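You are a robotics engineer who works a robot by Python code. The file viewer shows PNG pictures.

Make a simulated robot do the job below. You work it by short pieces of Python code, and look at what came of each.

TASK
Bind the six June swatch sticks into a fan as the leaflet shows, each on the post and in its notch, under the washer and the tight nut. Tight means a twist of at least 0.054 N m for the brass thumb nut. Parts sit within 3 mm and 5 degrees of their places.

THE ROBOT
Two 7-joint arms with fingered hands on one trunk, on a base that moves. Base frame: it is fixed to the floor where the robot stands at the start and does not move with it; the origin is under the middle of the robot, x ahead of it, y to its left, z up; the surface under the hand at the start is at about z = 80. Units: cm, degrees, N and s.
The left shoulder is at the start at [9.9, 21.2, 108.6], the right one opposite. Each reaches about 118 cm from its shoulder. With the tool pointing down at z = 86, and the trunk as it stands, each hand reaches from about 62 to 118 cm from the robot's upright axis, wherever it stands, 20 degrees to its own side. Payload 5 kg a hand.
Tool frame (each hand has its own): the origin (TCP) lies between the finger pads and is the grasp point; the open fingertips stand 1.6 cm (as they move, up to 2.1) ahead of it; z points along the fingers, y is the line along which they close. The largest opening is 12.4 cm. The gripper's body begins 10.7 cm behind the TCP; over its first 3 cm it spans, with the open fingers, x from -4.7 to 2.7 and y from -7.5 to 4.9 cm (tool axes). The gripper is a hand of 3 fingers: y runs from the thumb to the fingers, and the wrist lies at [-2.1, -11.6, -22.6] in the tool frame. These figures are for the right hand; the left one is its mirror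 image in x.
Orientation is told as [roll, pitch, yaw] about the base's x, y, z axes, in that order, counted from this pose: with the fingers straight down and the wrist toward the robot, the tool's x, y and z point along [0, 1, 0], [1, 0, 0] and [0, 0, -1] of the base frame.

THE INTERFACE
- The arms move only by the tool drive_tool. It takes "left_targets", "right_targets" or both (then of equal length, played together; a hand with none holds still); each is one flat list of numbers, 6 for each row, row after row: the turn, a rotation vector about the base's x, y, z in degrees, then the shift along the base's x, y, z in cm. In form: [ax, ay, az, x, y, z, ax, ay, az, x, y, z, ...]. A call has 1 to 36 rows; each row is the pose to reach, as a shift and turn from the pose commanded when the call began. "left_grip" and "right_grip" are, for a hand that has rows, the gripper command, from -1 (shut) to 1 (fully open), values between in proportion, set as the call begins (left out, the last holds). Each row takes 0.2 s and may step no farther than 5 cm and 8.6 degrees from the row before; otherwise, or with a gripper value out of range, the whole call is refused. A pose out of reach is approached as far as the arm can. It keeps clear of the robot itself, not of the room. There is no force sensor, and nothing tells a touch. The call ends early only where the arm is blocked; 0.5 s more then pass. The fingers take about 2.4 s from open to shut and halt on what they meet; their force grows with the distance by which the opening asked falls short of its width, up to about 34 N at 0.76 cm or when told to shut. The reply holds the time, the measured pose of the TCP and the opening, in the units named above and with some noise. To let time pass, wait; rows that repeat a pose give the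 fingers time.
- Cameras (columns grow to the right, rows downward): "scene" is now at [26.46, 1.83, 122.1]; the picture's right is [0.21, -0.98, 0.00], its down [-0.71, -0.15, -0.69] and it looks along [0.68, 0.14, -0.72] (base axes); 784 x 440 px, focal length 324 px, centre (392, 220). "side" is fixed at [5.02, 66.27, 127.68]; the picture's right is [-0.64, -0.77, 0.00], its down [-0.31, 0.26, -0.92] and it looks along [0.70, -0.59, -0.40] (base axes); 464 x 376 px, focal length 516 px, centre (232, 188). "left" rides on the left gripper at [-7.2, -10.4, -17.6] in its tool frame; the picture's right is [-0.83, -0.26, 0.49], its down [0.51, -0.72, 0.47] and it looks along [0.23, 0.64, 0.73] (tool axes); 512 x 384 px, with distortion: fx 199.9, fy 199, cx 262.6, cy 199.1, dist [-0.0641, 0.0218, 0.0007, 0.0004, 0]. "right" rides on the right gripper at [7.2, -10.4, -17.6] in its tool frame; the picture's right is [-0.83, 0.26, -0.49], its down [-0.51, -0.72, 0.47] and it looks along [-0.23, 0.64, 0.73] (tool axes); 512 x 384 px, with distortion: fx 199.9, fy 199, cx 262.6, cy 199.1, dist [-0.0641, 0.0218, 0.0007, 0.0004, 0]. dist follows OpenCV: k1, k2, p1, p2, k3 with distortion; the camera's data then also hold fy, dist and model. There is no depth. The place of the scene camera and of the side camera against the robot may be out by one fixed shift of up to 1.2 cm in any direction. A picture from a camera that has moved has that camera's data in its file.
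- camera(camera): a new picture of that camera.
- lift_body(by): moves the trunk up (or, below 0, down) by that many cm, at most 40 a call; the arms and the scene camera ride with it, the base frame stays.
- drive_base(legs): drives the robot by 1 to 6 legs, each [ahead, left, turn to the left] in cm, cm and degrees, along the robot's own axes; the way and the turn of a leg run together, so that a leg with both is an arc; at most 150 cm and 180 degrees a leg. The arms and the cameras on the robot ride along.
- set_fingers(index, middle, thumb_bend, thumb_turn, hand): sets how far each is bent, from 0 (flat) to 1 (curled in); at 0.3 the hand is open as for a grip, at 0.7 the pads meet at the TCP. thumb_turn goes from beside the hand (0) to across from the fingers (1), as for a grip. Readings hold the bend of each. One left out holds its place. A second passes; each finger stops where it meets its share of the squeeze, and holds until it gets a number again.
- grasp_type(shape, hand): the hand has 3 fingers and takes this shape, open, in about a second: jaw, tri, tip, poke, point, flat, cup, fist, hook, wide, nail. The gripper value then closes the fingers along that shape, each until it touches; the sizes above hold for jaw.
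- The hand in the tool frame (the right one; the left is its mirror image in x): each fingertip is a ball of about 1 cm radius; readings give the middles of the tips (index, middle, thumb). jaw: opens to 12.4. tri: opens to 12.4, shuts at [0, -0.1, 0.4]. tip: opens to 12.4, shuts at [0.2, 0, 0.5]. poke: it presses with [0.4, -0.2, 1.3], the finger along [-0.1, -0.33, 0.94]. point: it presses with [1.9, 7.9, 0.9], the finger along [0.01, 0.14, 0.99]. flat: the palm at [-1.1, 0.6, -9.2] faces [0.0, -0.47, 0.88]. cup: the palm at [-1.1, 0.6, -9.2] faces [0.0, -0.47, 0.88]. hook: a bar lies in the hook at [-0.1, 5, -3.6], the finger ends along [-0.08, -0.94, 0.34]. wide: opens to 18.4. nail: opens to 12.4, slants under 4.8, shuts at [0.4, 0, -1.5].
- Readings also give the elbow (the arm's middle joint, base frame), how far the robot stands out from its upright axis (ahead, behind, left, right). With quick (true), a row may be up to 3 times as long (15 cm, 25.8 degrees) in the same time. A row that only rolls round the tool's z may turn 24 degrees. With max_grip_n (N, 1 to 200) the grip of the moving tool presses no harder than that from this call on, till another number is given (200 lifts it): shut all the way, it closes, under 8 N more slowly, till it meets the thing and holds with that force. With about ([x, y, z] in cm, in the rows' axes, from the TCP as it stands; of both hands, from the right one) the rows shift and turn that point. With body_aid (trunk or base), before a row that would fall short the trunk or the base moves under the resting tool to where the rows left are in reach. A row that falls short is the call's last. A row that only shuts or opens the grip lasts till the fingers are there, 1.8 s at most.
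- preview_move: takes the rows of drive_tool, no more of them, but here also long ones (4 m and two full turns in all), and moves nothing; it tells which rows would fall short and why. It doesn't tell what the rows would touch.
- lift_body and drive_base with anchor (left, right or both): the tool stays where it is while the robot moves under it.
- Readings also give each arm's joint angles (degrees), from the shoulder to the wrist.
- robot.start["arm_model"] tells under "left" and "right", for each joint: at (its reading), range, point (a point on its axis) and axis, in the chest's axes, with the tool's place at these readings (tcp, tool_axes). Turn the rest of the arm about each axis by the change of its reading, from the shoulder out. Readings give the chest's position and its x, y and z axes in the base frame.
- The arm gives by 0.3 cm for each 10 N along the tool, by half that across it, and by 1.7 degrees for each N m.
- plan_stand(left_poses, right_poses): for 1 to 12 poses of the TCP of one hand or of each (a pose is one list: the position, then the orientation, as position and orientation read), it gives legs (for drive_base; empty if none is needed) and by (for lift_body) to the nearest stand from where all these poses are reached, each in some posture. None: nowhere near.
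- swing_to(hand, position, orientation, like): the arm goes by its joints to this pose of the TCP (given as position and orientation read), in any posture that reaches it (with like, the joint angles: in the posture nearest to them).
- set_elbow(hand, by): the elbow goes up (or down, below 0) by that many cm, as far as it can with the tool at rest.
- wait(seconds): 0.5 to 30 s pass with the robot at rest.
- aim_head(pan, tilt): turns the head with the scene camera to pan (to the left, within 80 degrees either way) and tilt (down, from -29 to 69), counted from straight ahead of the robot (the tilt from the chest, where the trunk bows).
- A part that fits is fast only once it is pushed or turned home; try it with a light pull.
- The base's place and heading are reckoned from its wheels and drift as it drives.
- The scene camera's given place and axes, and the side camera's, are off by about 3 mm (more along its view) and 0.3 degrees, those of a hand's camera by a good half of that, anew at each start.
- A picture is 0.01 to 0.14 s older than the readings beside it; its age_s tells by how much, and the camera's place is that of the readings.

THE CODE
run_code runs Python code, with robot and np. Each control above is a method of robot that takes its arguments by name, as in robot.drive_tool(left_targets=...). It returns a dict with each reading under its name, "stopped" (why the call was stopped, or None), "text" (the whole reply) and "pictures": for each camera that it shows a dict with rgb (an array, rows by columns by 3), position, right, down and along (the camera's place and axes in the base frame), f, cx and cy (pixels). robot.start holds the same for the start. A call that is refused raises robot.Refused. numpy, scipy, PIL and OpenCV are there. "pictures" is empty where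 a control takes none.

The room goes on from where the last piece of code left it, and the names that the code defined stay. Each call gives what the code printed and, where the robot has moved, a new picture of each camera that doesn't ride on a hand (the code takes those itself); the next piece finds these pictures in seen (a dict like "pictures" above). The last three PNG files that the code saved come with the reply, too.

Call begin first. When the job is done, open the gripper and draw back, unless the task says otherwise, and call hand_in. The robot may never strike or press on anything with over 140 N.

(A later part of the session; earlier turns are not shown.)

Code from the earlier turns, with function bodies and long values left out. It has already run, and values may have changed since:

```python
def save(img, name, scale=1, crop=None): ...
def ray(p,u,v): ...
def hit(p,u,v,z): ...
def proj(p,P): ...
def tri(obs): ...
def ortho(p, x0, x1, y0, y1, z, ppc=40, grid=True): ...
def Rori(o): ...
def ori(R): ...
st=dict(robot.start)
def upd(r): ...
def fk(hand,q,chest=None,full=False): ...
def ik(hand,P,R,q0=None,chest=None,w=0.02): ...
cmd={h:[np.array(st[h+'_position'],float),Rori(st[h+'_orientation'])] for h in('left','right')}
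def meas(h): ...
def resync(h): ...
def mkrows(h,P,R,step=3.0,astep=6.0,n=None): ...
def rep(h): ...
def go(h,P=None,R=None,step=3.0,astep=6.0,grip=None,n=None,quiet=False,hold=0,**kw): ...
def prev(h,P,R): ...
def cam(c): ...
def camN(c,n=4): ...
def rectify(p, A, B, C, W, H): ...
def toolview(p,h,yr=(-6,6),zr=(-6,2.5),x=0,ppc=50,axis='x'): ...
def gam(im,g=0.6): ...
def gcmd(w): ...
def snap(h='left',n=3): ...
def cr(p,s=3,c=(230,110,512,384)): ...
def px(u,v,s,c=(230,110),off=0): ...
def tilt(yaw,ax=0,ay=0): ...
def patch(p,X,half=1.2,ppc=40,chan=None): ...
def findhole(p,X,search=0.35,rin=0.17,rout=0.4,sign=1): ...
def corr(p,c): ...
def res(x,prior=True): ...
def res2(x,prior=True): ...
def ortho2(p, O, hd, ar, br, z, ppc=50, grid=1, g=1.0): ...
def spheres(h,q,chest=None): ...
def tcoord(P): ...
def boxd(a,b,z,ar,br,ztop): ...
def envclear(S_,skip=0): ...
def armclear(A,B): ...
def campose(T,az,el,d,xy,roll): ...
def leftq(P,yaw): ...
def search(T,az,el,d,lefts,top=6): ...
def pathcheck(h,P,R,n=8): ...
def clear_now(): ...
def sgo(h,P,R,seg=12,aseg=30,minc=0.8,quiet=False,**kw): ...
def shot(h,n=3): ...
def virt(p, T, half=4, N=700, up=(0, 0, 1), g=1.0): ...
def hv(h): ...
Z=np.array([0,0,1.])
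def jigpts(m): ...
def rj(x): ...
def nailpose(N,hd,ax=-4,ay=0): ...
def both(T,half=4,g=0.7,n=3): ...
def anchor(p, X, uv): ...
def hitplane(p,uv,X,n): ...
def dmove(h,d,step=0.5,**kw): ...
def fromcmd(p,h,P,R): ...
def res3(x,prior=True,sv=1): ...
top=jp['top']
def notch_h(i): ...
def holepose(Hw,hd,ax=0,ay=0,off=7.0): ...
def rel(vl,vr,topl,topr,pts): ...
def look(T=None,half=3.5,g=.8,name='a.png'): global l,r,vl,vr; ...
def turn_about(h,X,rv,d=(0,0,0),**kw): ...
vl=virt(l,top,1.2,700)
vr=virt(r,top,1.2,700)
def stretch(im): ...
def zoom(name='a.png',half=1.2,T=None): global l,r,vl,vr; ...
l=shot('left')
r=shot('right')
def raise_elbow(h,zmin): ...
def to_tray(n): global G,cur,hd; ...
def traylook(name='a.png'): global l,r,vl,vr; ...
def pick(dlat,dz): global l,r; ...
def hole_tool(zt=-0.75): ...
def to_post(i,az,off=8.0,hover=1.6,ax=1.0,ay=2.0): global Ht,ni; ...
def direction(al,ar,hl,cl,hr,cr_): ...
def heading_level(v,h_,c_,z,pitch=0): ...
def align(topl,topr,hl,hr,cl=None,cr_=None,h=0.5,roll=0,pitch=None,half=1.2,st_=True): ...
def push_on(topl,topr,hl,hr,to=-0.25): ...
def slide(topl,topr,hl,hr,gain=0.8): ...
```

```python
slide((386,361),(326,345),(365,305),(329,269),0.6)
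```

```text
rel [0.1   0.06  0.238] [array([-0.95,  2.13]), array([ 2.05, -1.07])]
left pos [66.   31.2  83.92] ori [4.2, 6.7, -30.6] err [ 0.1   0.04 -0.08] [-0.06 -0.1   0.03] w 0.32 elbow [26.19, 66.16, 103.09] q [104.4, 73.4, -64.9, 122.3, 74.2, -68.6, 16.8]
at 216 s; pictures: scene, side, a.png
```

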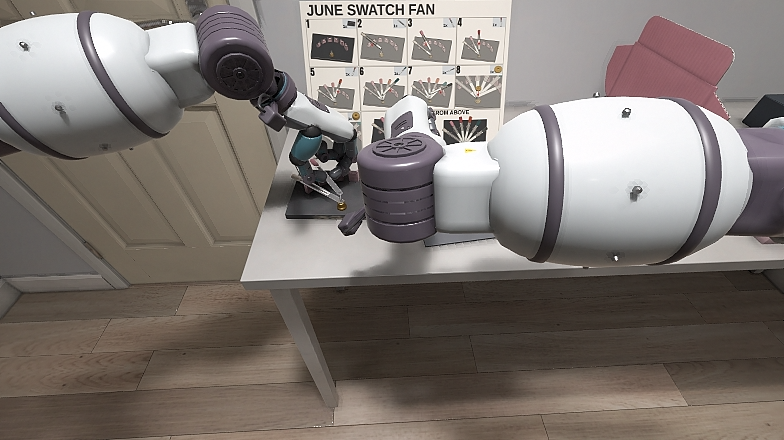

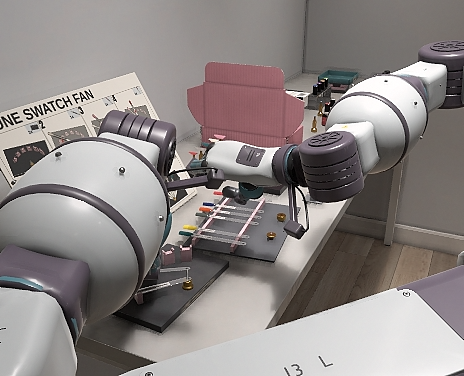

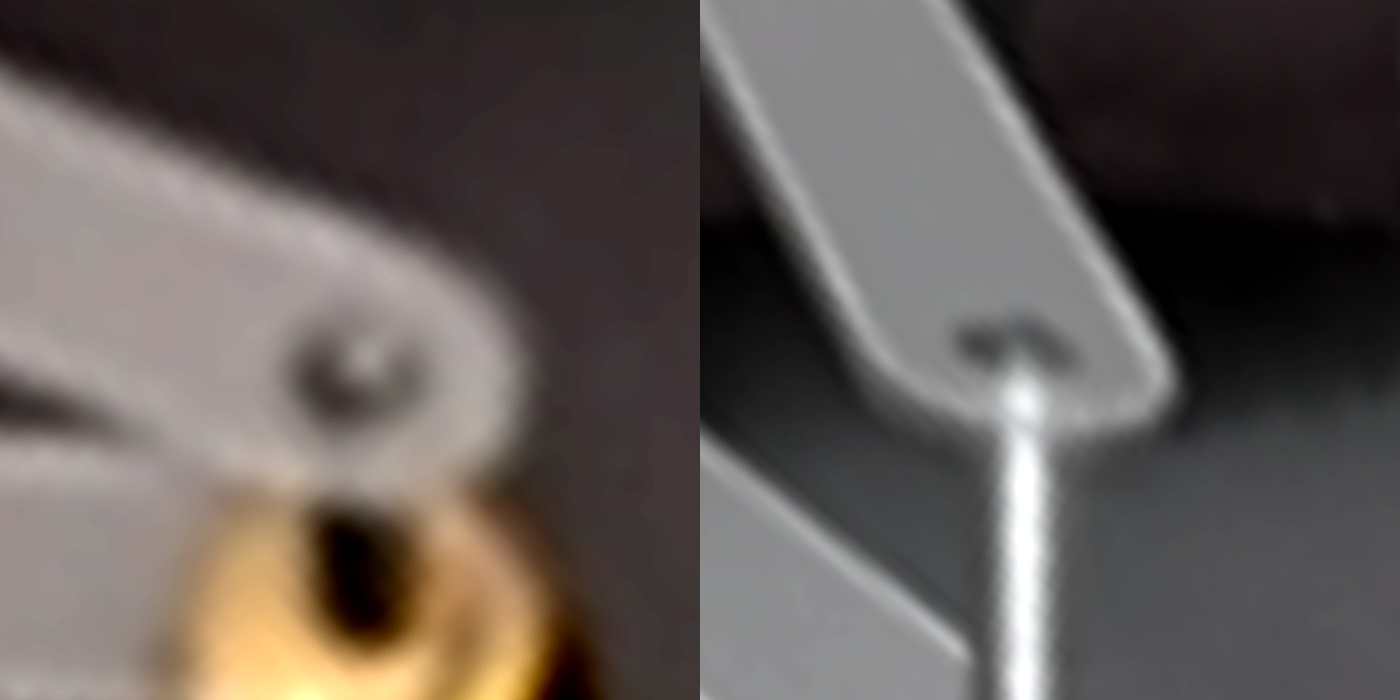

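```python
dmove('left',0.03*hv(40-90)-0.8*Z,step=.15); rep('left')
look(top-Z+2*hv(notch_h(ni)),4.5)
```

```text
left pos [65.97 31.15 83.31] ori [4.2, 6.7, -30.6] err [0.05 0.01 0.11] [-0.06 -0.1   0.03] w 0.32 elbow [26.3, 66.07, 102.62] q [103.7, 73.3, -65.1, 122.3, 73.5, -67.9, 17.0]
at 218 s; pictures: scene, side, a.png
```

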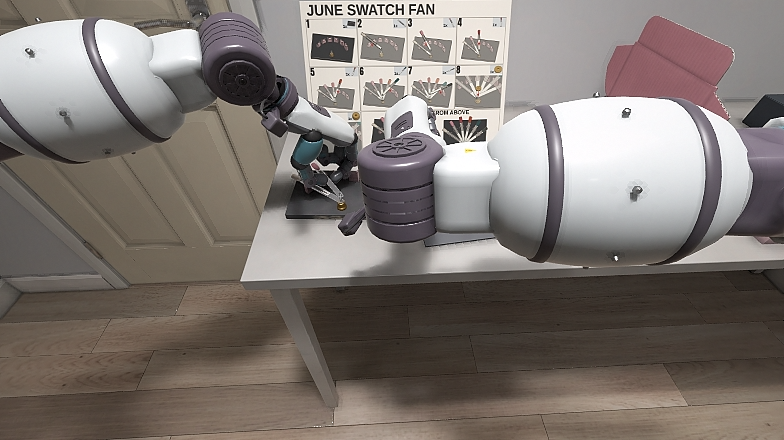

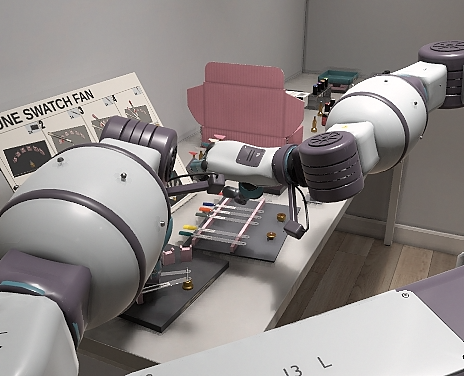

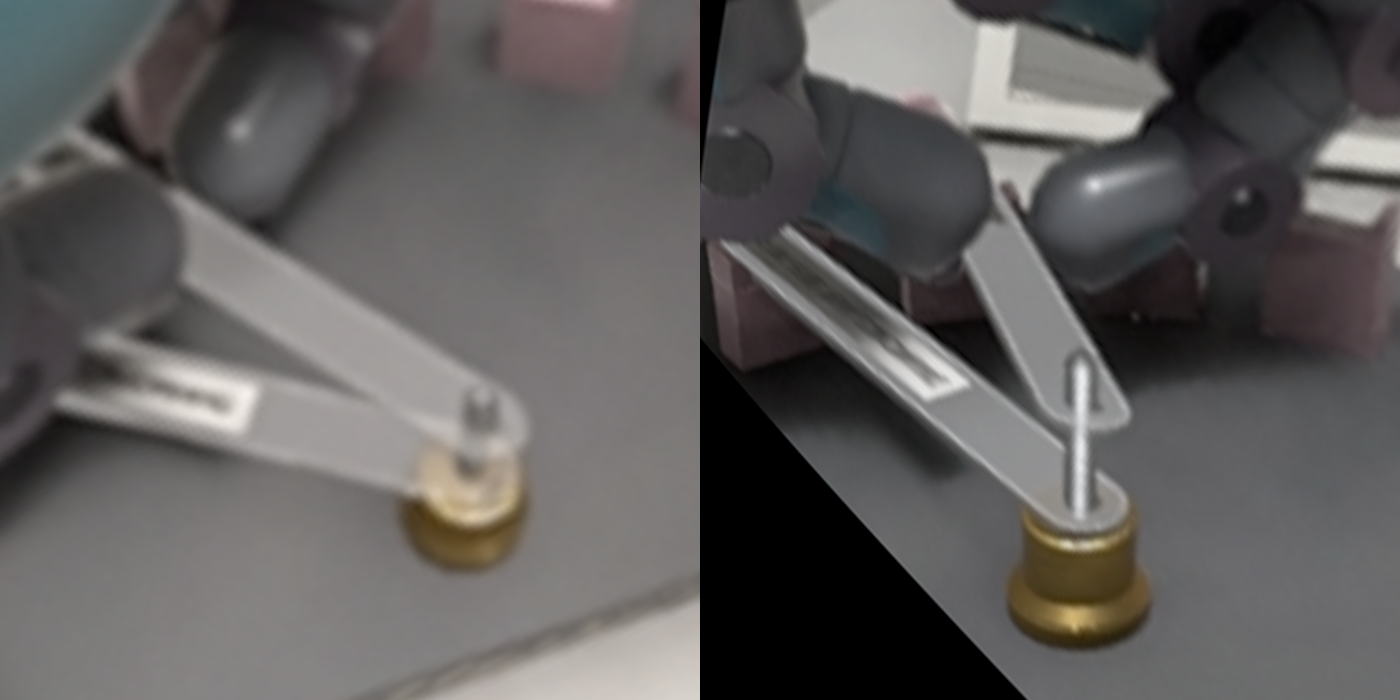

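```python
def release(dz,T=None):
    dmove('left',dz*Z,step=.15); rep('left')
    T=top-Z+3*hv(notch_h(ni))
    a=virt(shot('right'),T,5,700,g=.7)
    go('left',grip=gcmd(1.15),hold=3,quiet=True); print(st['left_width'],st['left_fingertips'])
    b=virt(shot('right'),T,5,700,g=.7)
    save(np.hstack([a['rgb'],b['rgb']]),'b.png')
def leave():
    global l,r
    dmove('left',1.2*Z,step=.3); dmove('left',4*Z,step=1)
    l=shot('left'); r=shot('right'); save(virt(r,top-Z+4*hv(notch_h(ni)),6.5,1100,g=.7),'a.png')
release(-0.78)
```

```text
left pos [65.94 31.3  82.39] ori [4.2, 6.7, -30.6] err [ 0.02  0.16 -0.03] [-0.06 -0.1   0.03] w 0.35 elbow [25.9, 65.95, 102.25] q [103.0, 73.4, -65.3, 122.2, 72.9, -67.2, 17.0]
1.18 [[-0.51, 1.61, -1.48], [1.28, -0.4, -5.91], [-0.27, -1.73, -1.67]]
at 221 s; pictures: scene, side, b.png
```

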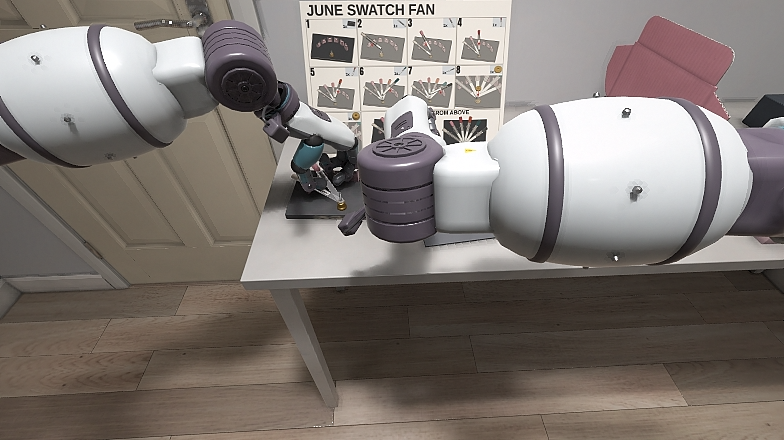

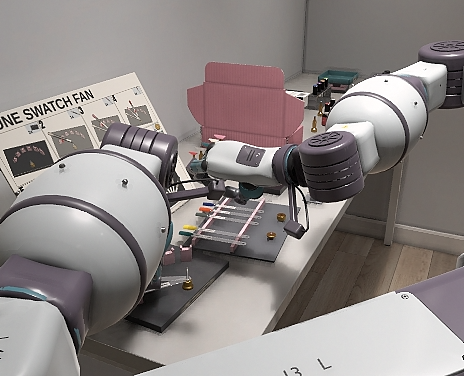

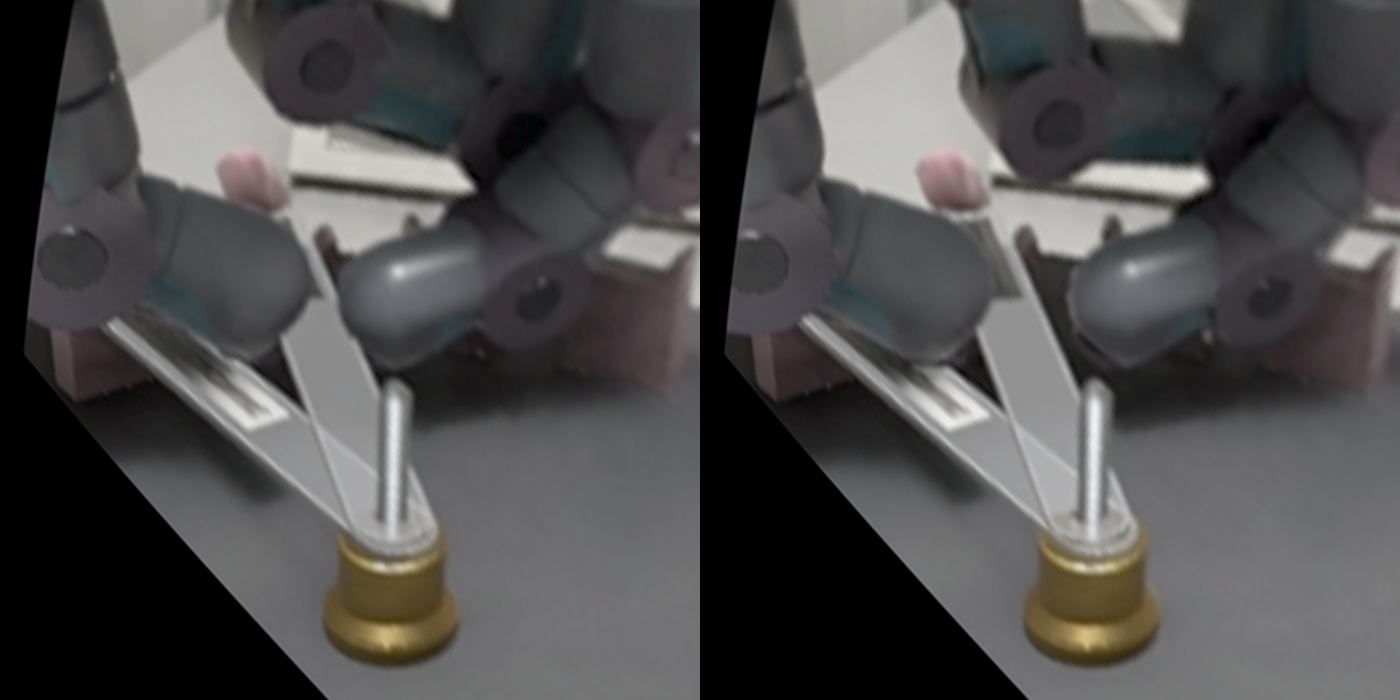

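```python
leave()
import shutil; shutil.copy('a.png','b.png')
to_tray('red')
```

```text
left pos [81.6  -2.01 81.98] ori [0.3, -1.5, -55.4] err [-0.1   0.01  0.01] [ 0.17 -0.25  0.01] w 1.16 elbow [50.67, 44.5, 96.27] q [109.0, 32.9, -69.4, 95.1, 73.8, -63.3, 2.9]
right pos [ 88.55 -14.97  92.6 ] ori [-65.7, -37.6, 52.4] err [-0.2  -0.15 -0.05] [-0.11  0.17 -0.36] w 1.48 elbow [45.05, -53.83, 106.9] q [127.3, 47.2, -108.3, 115.6, -21.5, -67.0, 64.0]
clear [0.6 2.  4.4]
left hole [-0.027 -0.023  0.   ] 33.183033 w 1.16 [[-0.58, 1.6, -1.56], [1.23, -0.37, -5.73], [-0.31, -1.67, -1.72]]
at 242 s; pictures: scene, side, b.png, a.png
```

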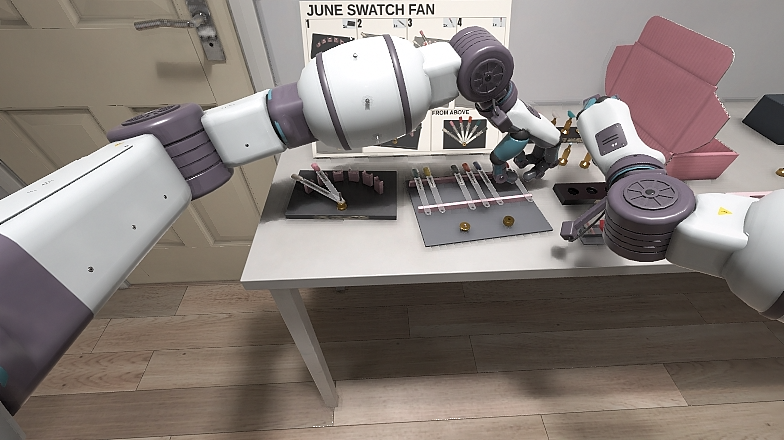

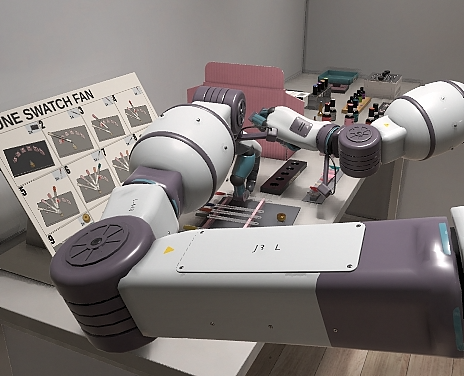

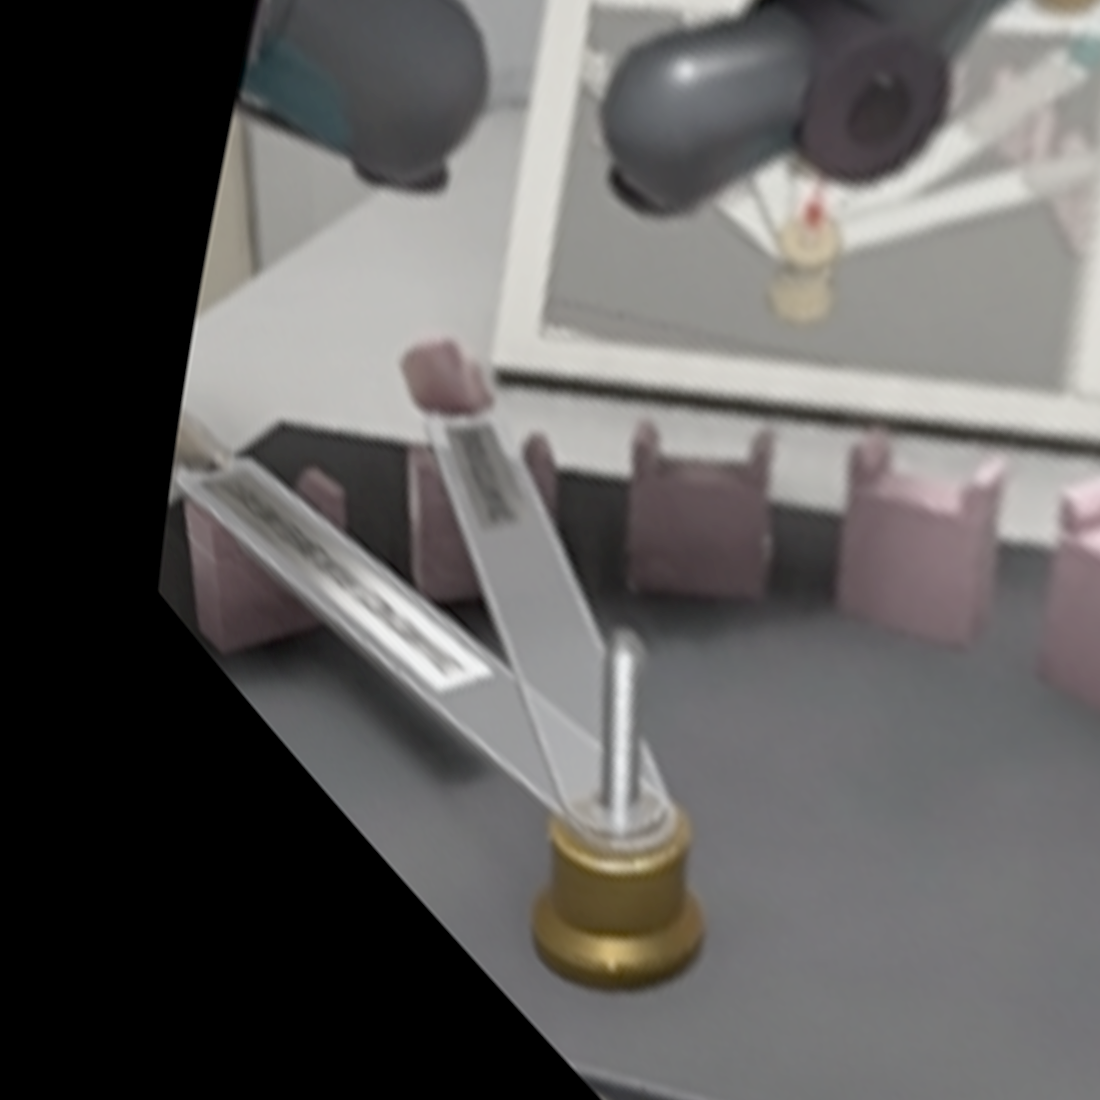

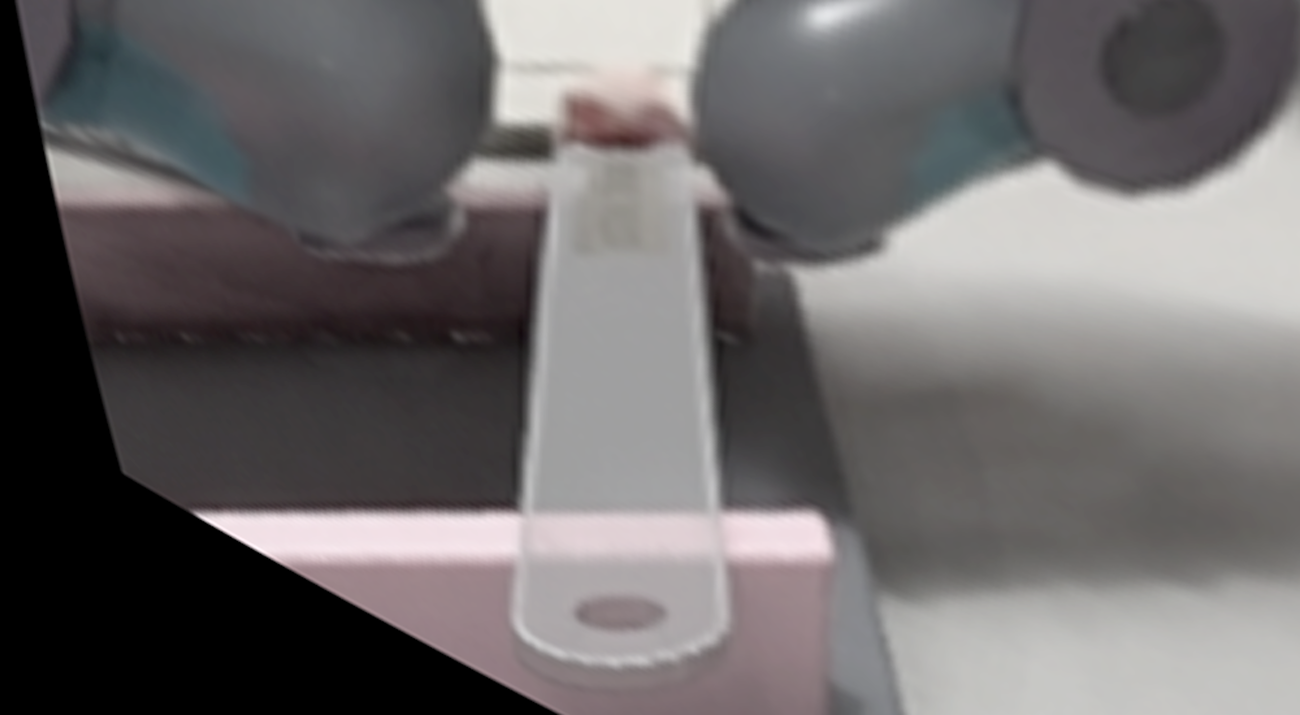

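```python
pick(-0.18,-0.6)
```

```text
left pos [81.73 -2.13 81.25] ori [0.2, -1.5, -55.4] err [-0.06  0.04 -0.12] [ 0.11 -0.16  0.01] w 1.16 elbow [50.52, 44.11, 95.77] q [108.2, 32.5, -69.6, 94.7, 73.3, -62.7, 2.7]
0.43 [[-0.6, 1.1, -1.34], [1.25, -0.39, -6.84], [-0.34, -1.43, -1.7]]
0.44
at 246 s; pictures: scene, side, a.png, b.png
```

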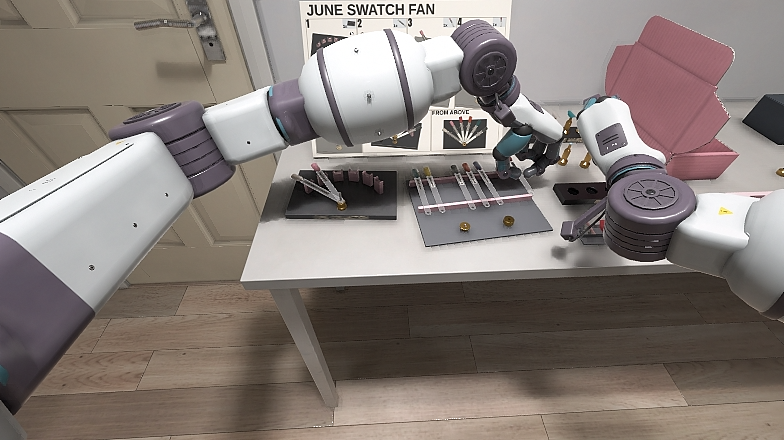

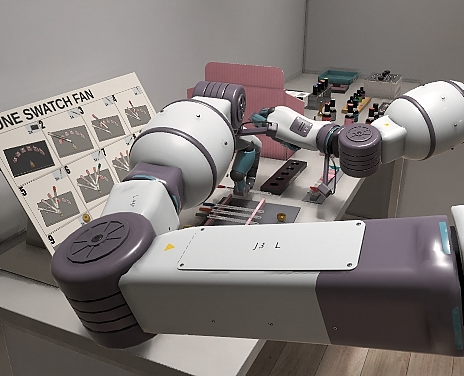

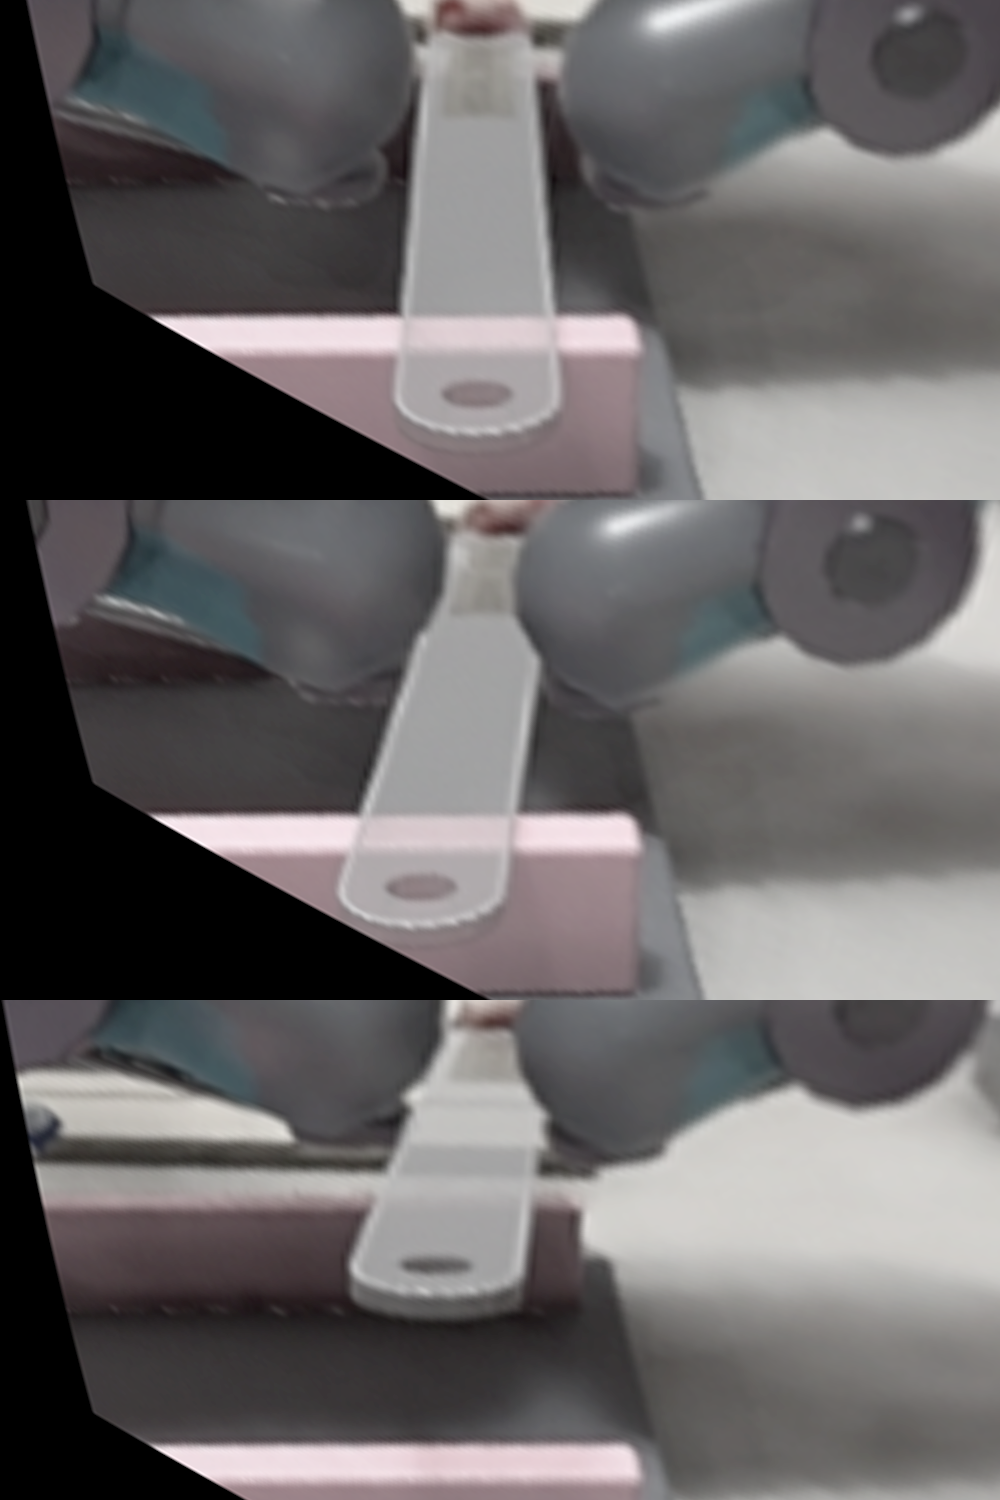

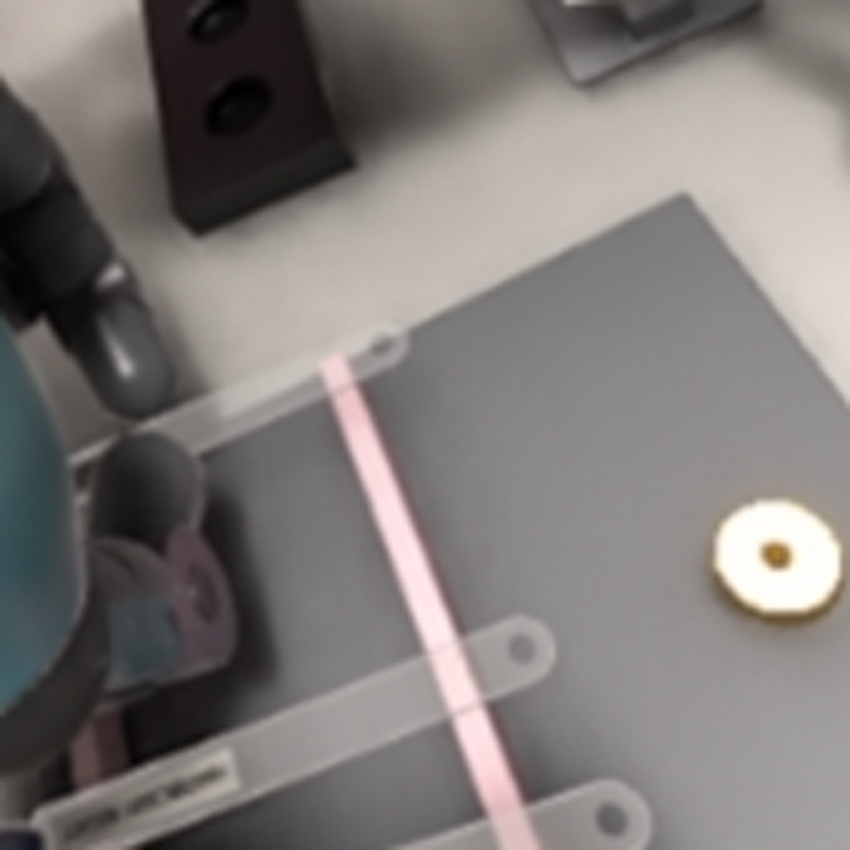

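```python
to_post(2,30,off=6,hover=1.0,ax=2,ay=2.5)
```

```text
hole tool [-5.356 -0.825 -0.753] [305.841 218.855] 36.45991
left pos [67.3  29.7  85.46] ori [2.5, 2.1, -52.0] err [-0.1   0.07  0.02] [ 0.08  0.06 -0.29] w 0.33 elbow [26.92, 66.07, 102.57] q [103.0, 72.2, -61.5, 116.5, 90.3, -63.6, -11.3]
right pos [69.67 11.72 91.54] ori [-41.7, -29.4, 31.4] err [-0.02  0.03  0.11] [-0.05 -0.37 -0.19] w 1.48 elbow [57.38, -29.12, 108.69] q [127.5, 13.9, -99.8, 122.6, 12.6, -107.7, 67.1]
clear [6.1 7.6 7.5]
at 262 s; pictures: scene, side, a.png
```

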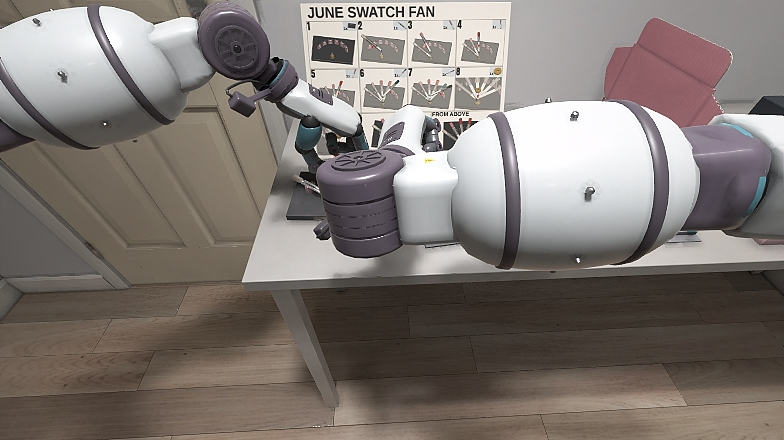

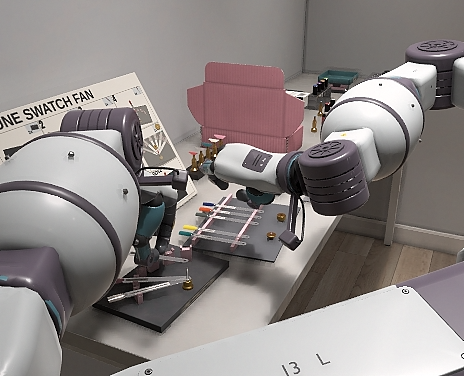

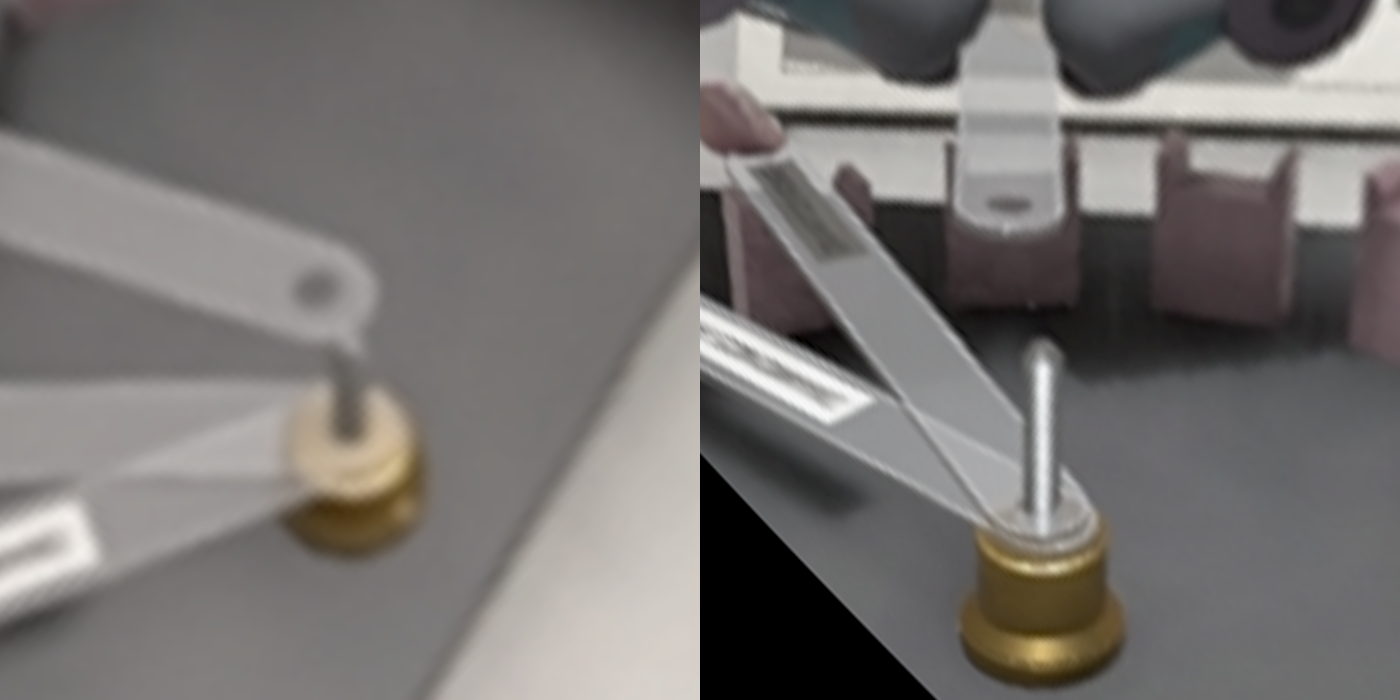

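```python
align((348,342),(343,345),(317,288),(309,205),(0,184),(310,80),h=0.4,pitch=1.0)
```

```text
rel [0.    0.364 1.462] [array([-0.13,  1.21]), array([ 0.98, -0.64])]
pitch -1.9241328738513797 headings 30.951528041198788 30.033342807112323 want 32.24361273309132
left pos [67.2  29.6  84.66] ori [5.3, 1.8, -49.8] err [-0.16  0.17  0.01] [0.05 0.18 0.07] w 0.3 elbow [26.5, 65.95, 102.66] q [101.4, 72.7, -62.2, 118.9, 84.5, -61.3, -7.2]
at 263 s; pictures: scene, side, a.png
```

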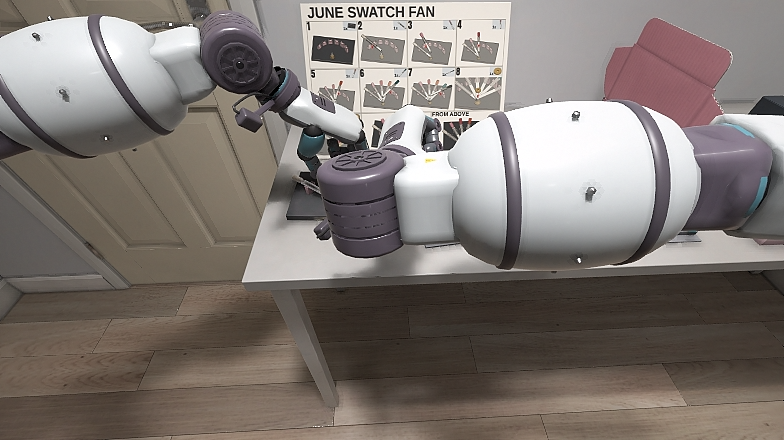

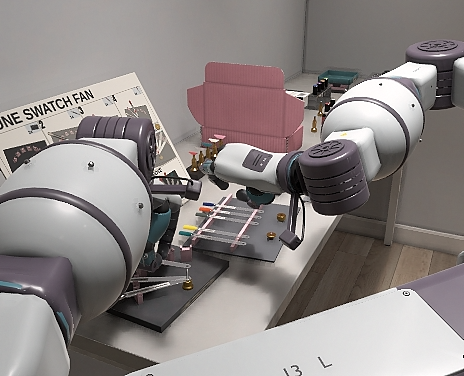

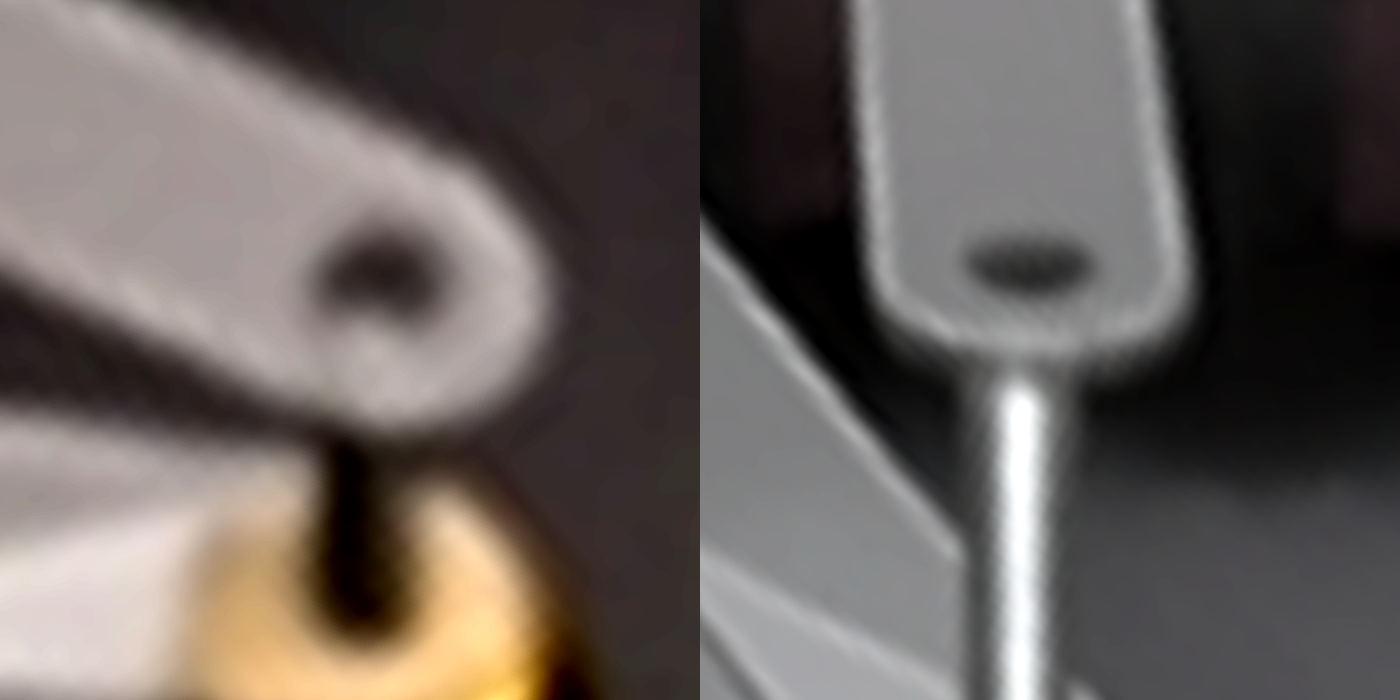

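```python
push_on((362,338),(321,345),(378,284),(329,265),to=-0.2)
```

```text
rel [-0.018 -0.049  0.338] [array([-0.43,  2.01]), array([ 1.68, -1.17])]
left pos [67.28 29.59 84.08] ori [5.2, 1.8, -49.8] err [-0.1   0.11 -0.03] [-0.01  0.26  0.07] w 0.28 elbow [26.25, 65.95, 102.23] q [101.0, 72.7, -62.3, 118.8, 84.3, -60.8, -7.5]
at 264 s; pictures: scene, side, a.png
```

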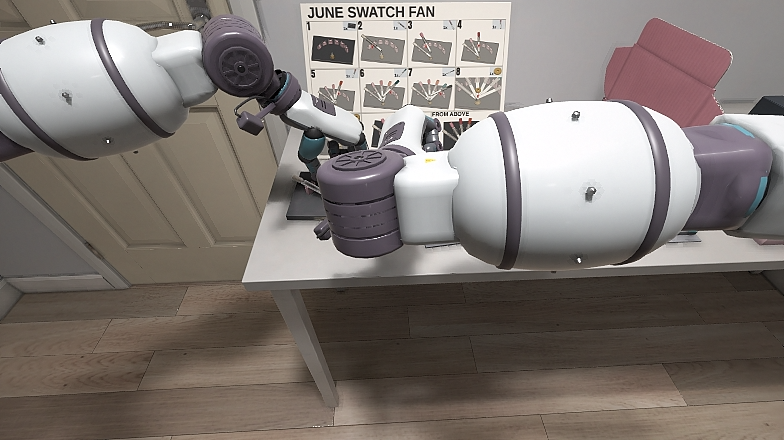

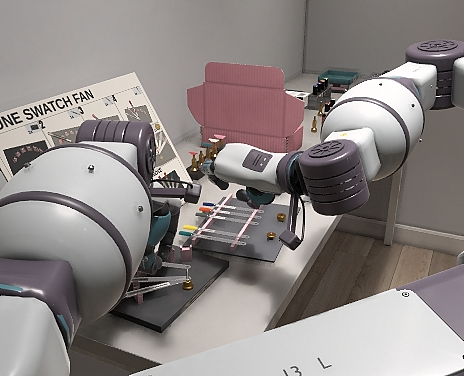

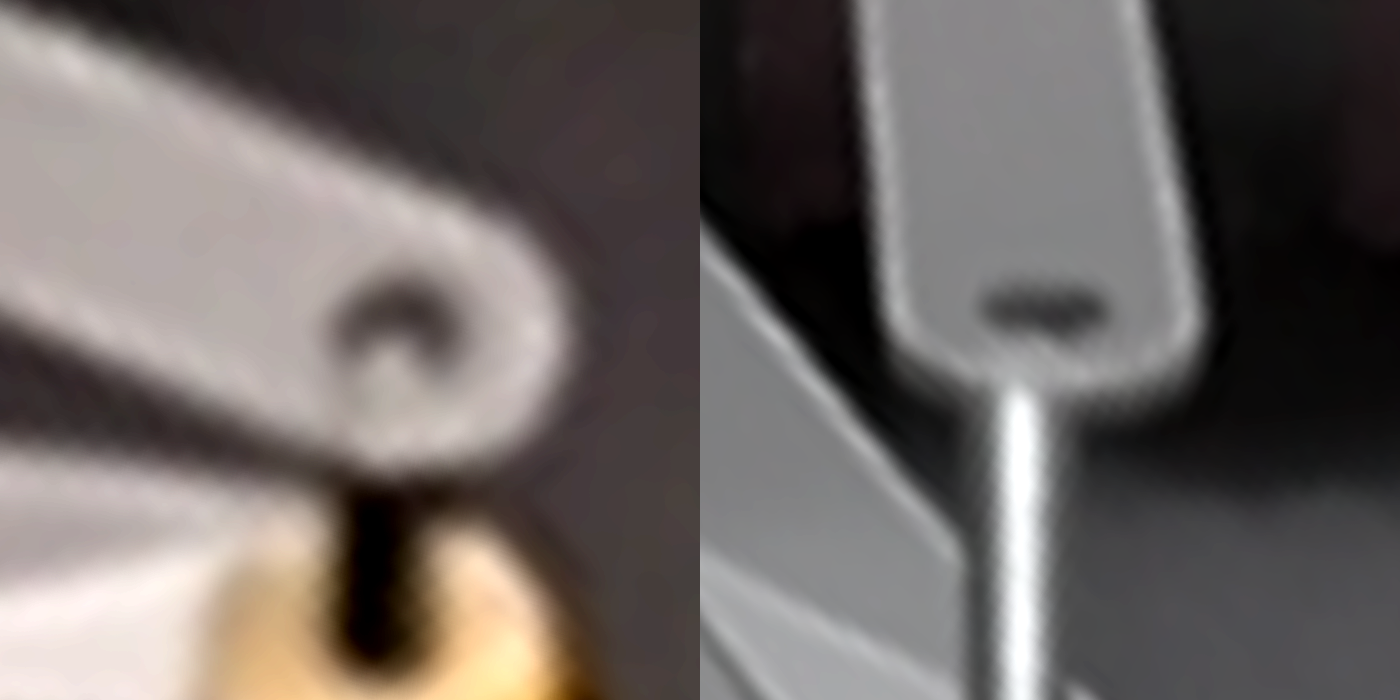

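```python
slide((386,370),(321,345),(398,333),(344,309),1.1)
```

```text
rel [ 0.039 -0.067  0.139] [array([ 0.1 , -0.46]), array([-0.39,  0.27])]
left pos [67.27 29.59 84.06] ori [5.2, 1.8, -49.8] err [-0.06  0.04 -0.05] [-0.01  0.26  0.07] w 0.28 elbow [26.25, 65.95, 102.23] q [101.0, 72.7, -62.3, 118.8, 84.3, -60.8, -7.5]
at 265 s; pictures: scene, side, a.png
```

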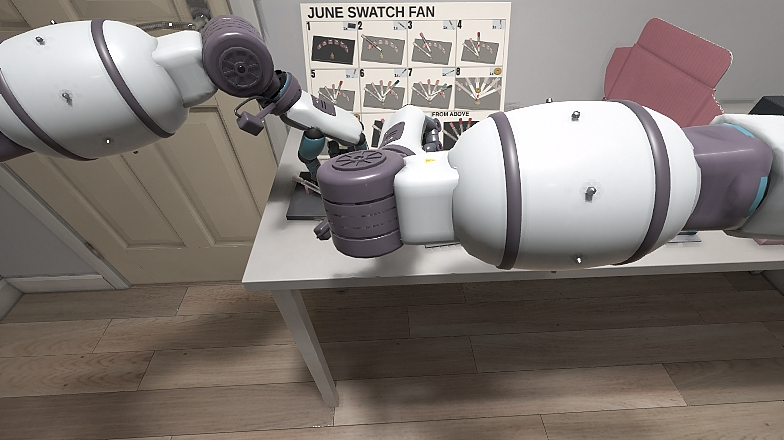

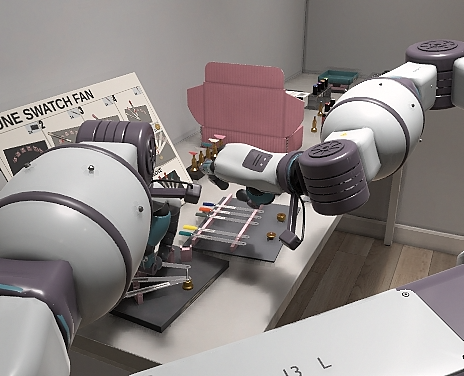

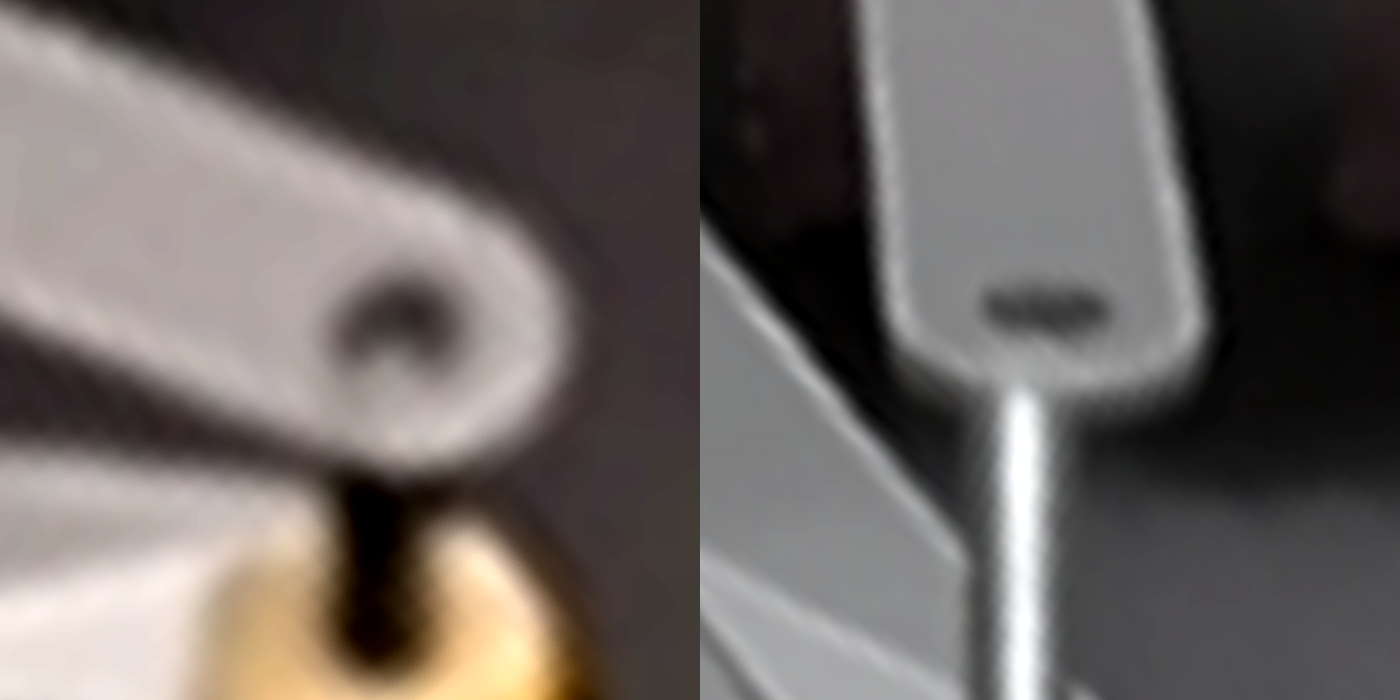

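```python
def hop(d=(0,0,0),up=0.3):
    d=np.array(d,float)
    rows=[np.r_[0,0,0,d*[1,1,0]+up*Z],np.r_[0,0,0,d*[1,1,0]+up*Z],np.r_[0,0,0,d]]
    upd(robot.drive_tool(left_targets=[float(x) for x in np.concatenate(rows)])); cmd['left'][0]=cmd['left'][0]+d
hop(); rep('left'); zoom()
```

```text
left pos [67.24 29.62 84.03] ori [5.2, 1.8, -49.8] err [-0.09  0.07 -0.08] [-0.01  0.26  0.07] w 0.28 elbow [26.25, 65.95, 102.23] q [100.9, 72.7, -62.2, 118.8, 84.2, -60.8, -7.4]
at 265 s; pictures: scene, side, a.png
```

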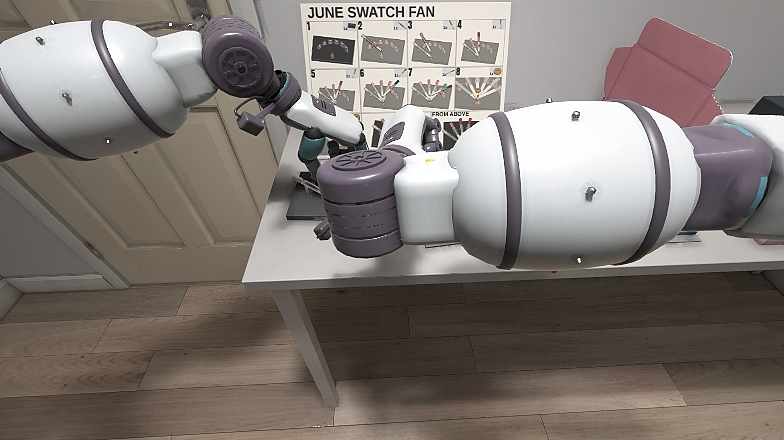

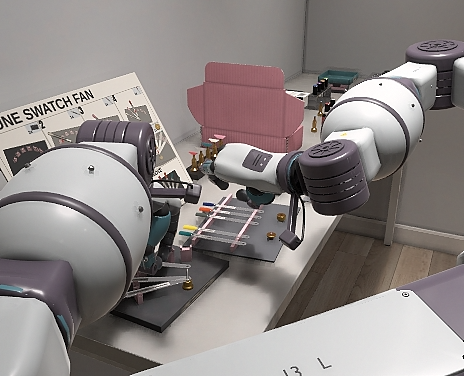

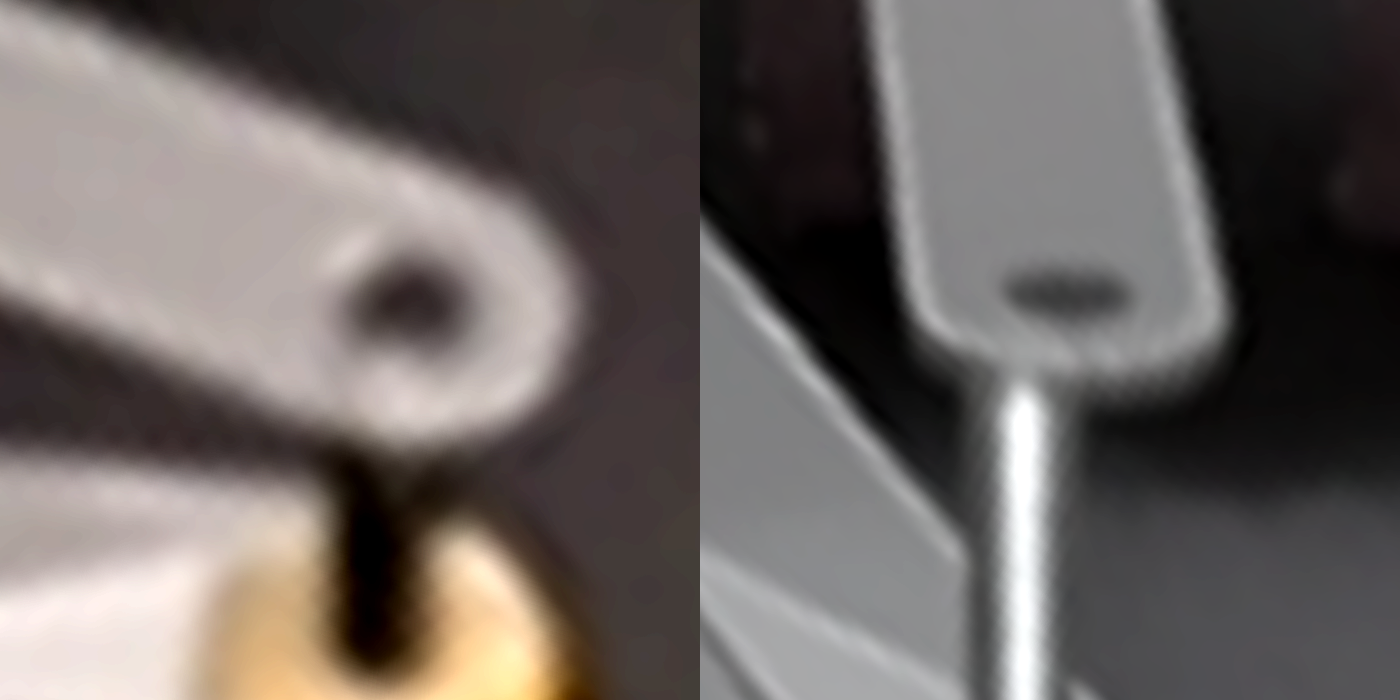

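```python
slide((378,372),(323,345),(408,305),(368,295),1.1)
```

```text
rel [ 0.066 -0.149  0.21 ] [array([-0.61,  2.95]), array([ 2.44, -1.76])]
left pos [67.22 29.73 84.01] ori [5.3, 1.8, -49.8] err [-0.04  0.01 -0.1 ] [0.05 0.18 0.07] w 0.28 elbow [26.02, 66.04, 102.45] q [100.8, 73.0, -62.2, 118.8, 84.4, -60.7, -7.7]
at 266 s; pictures: scene, side, a.png
```

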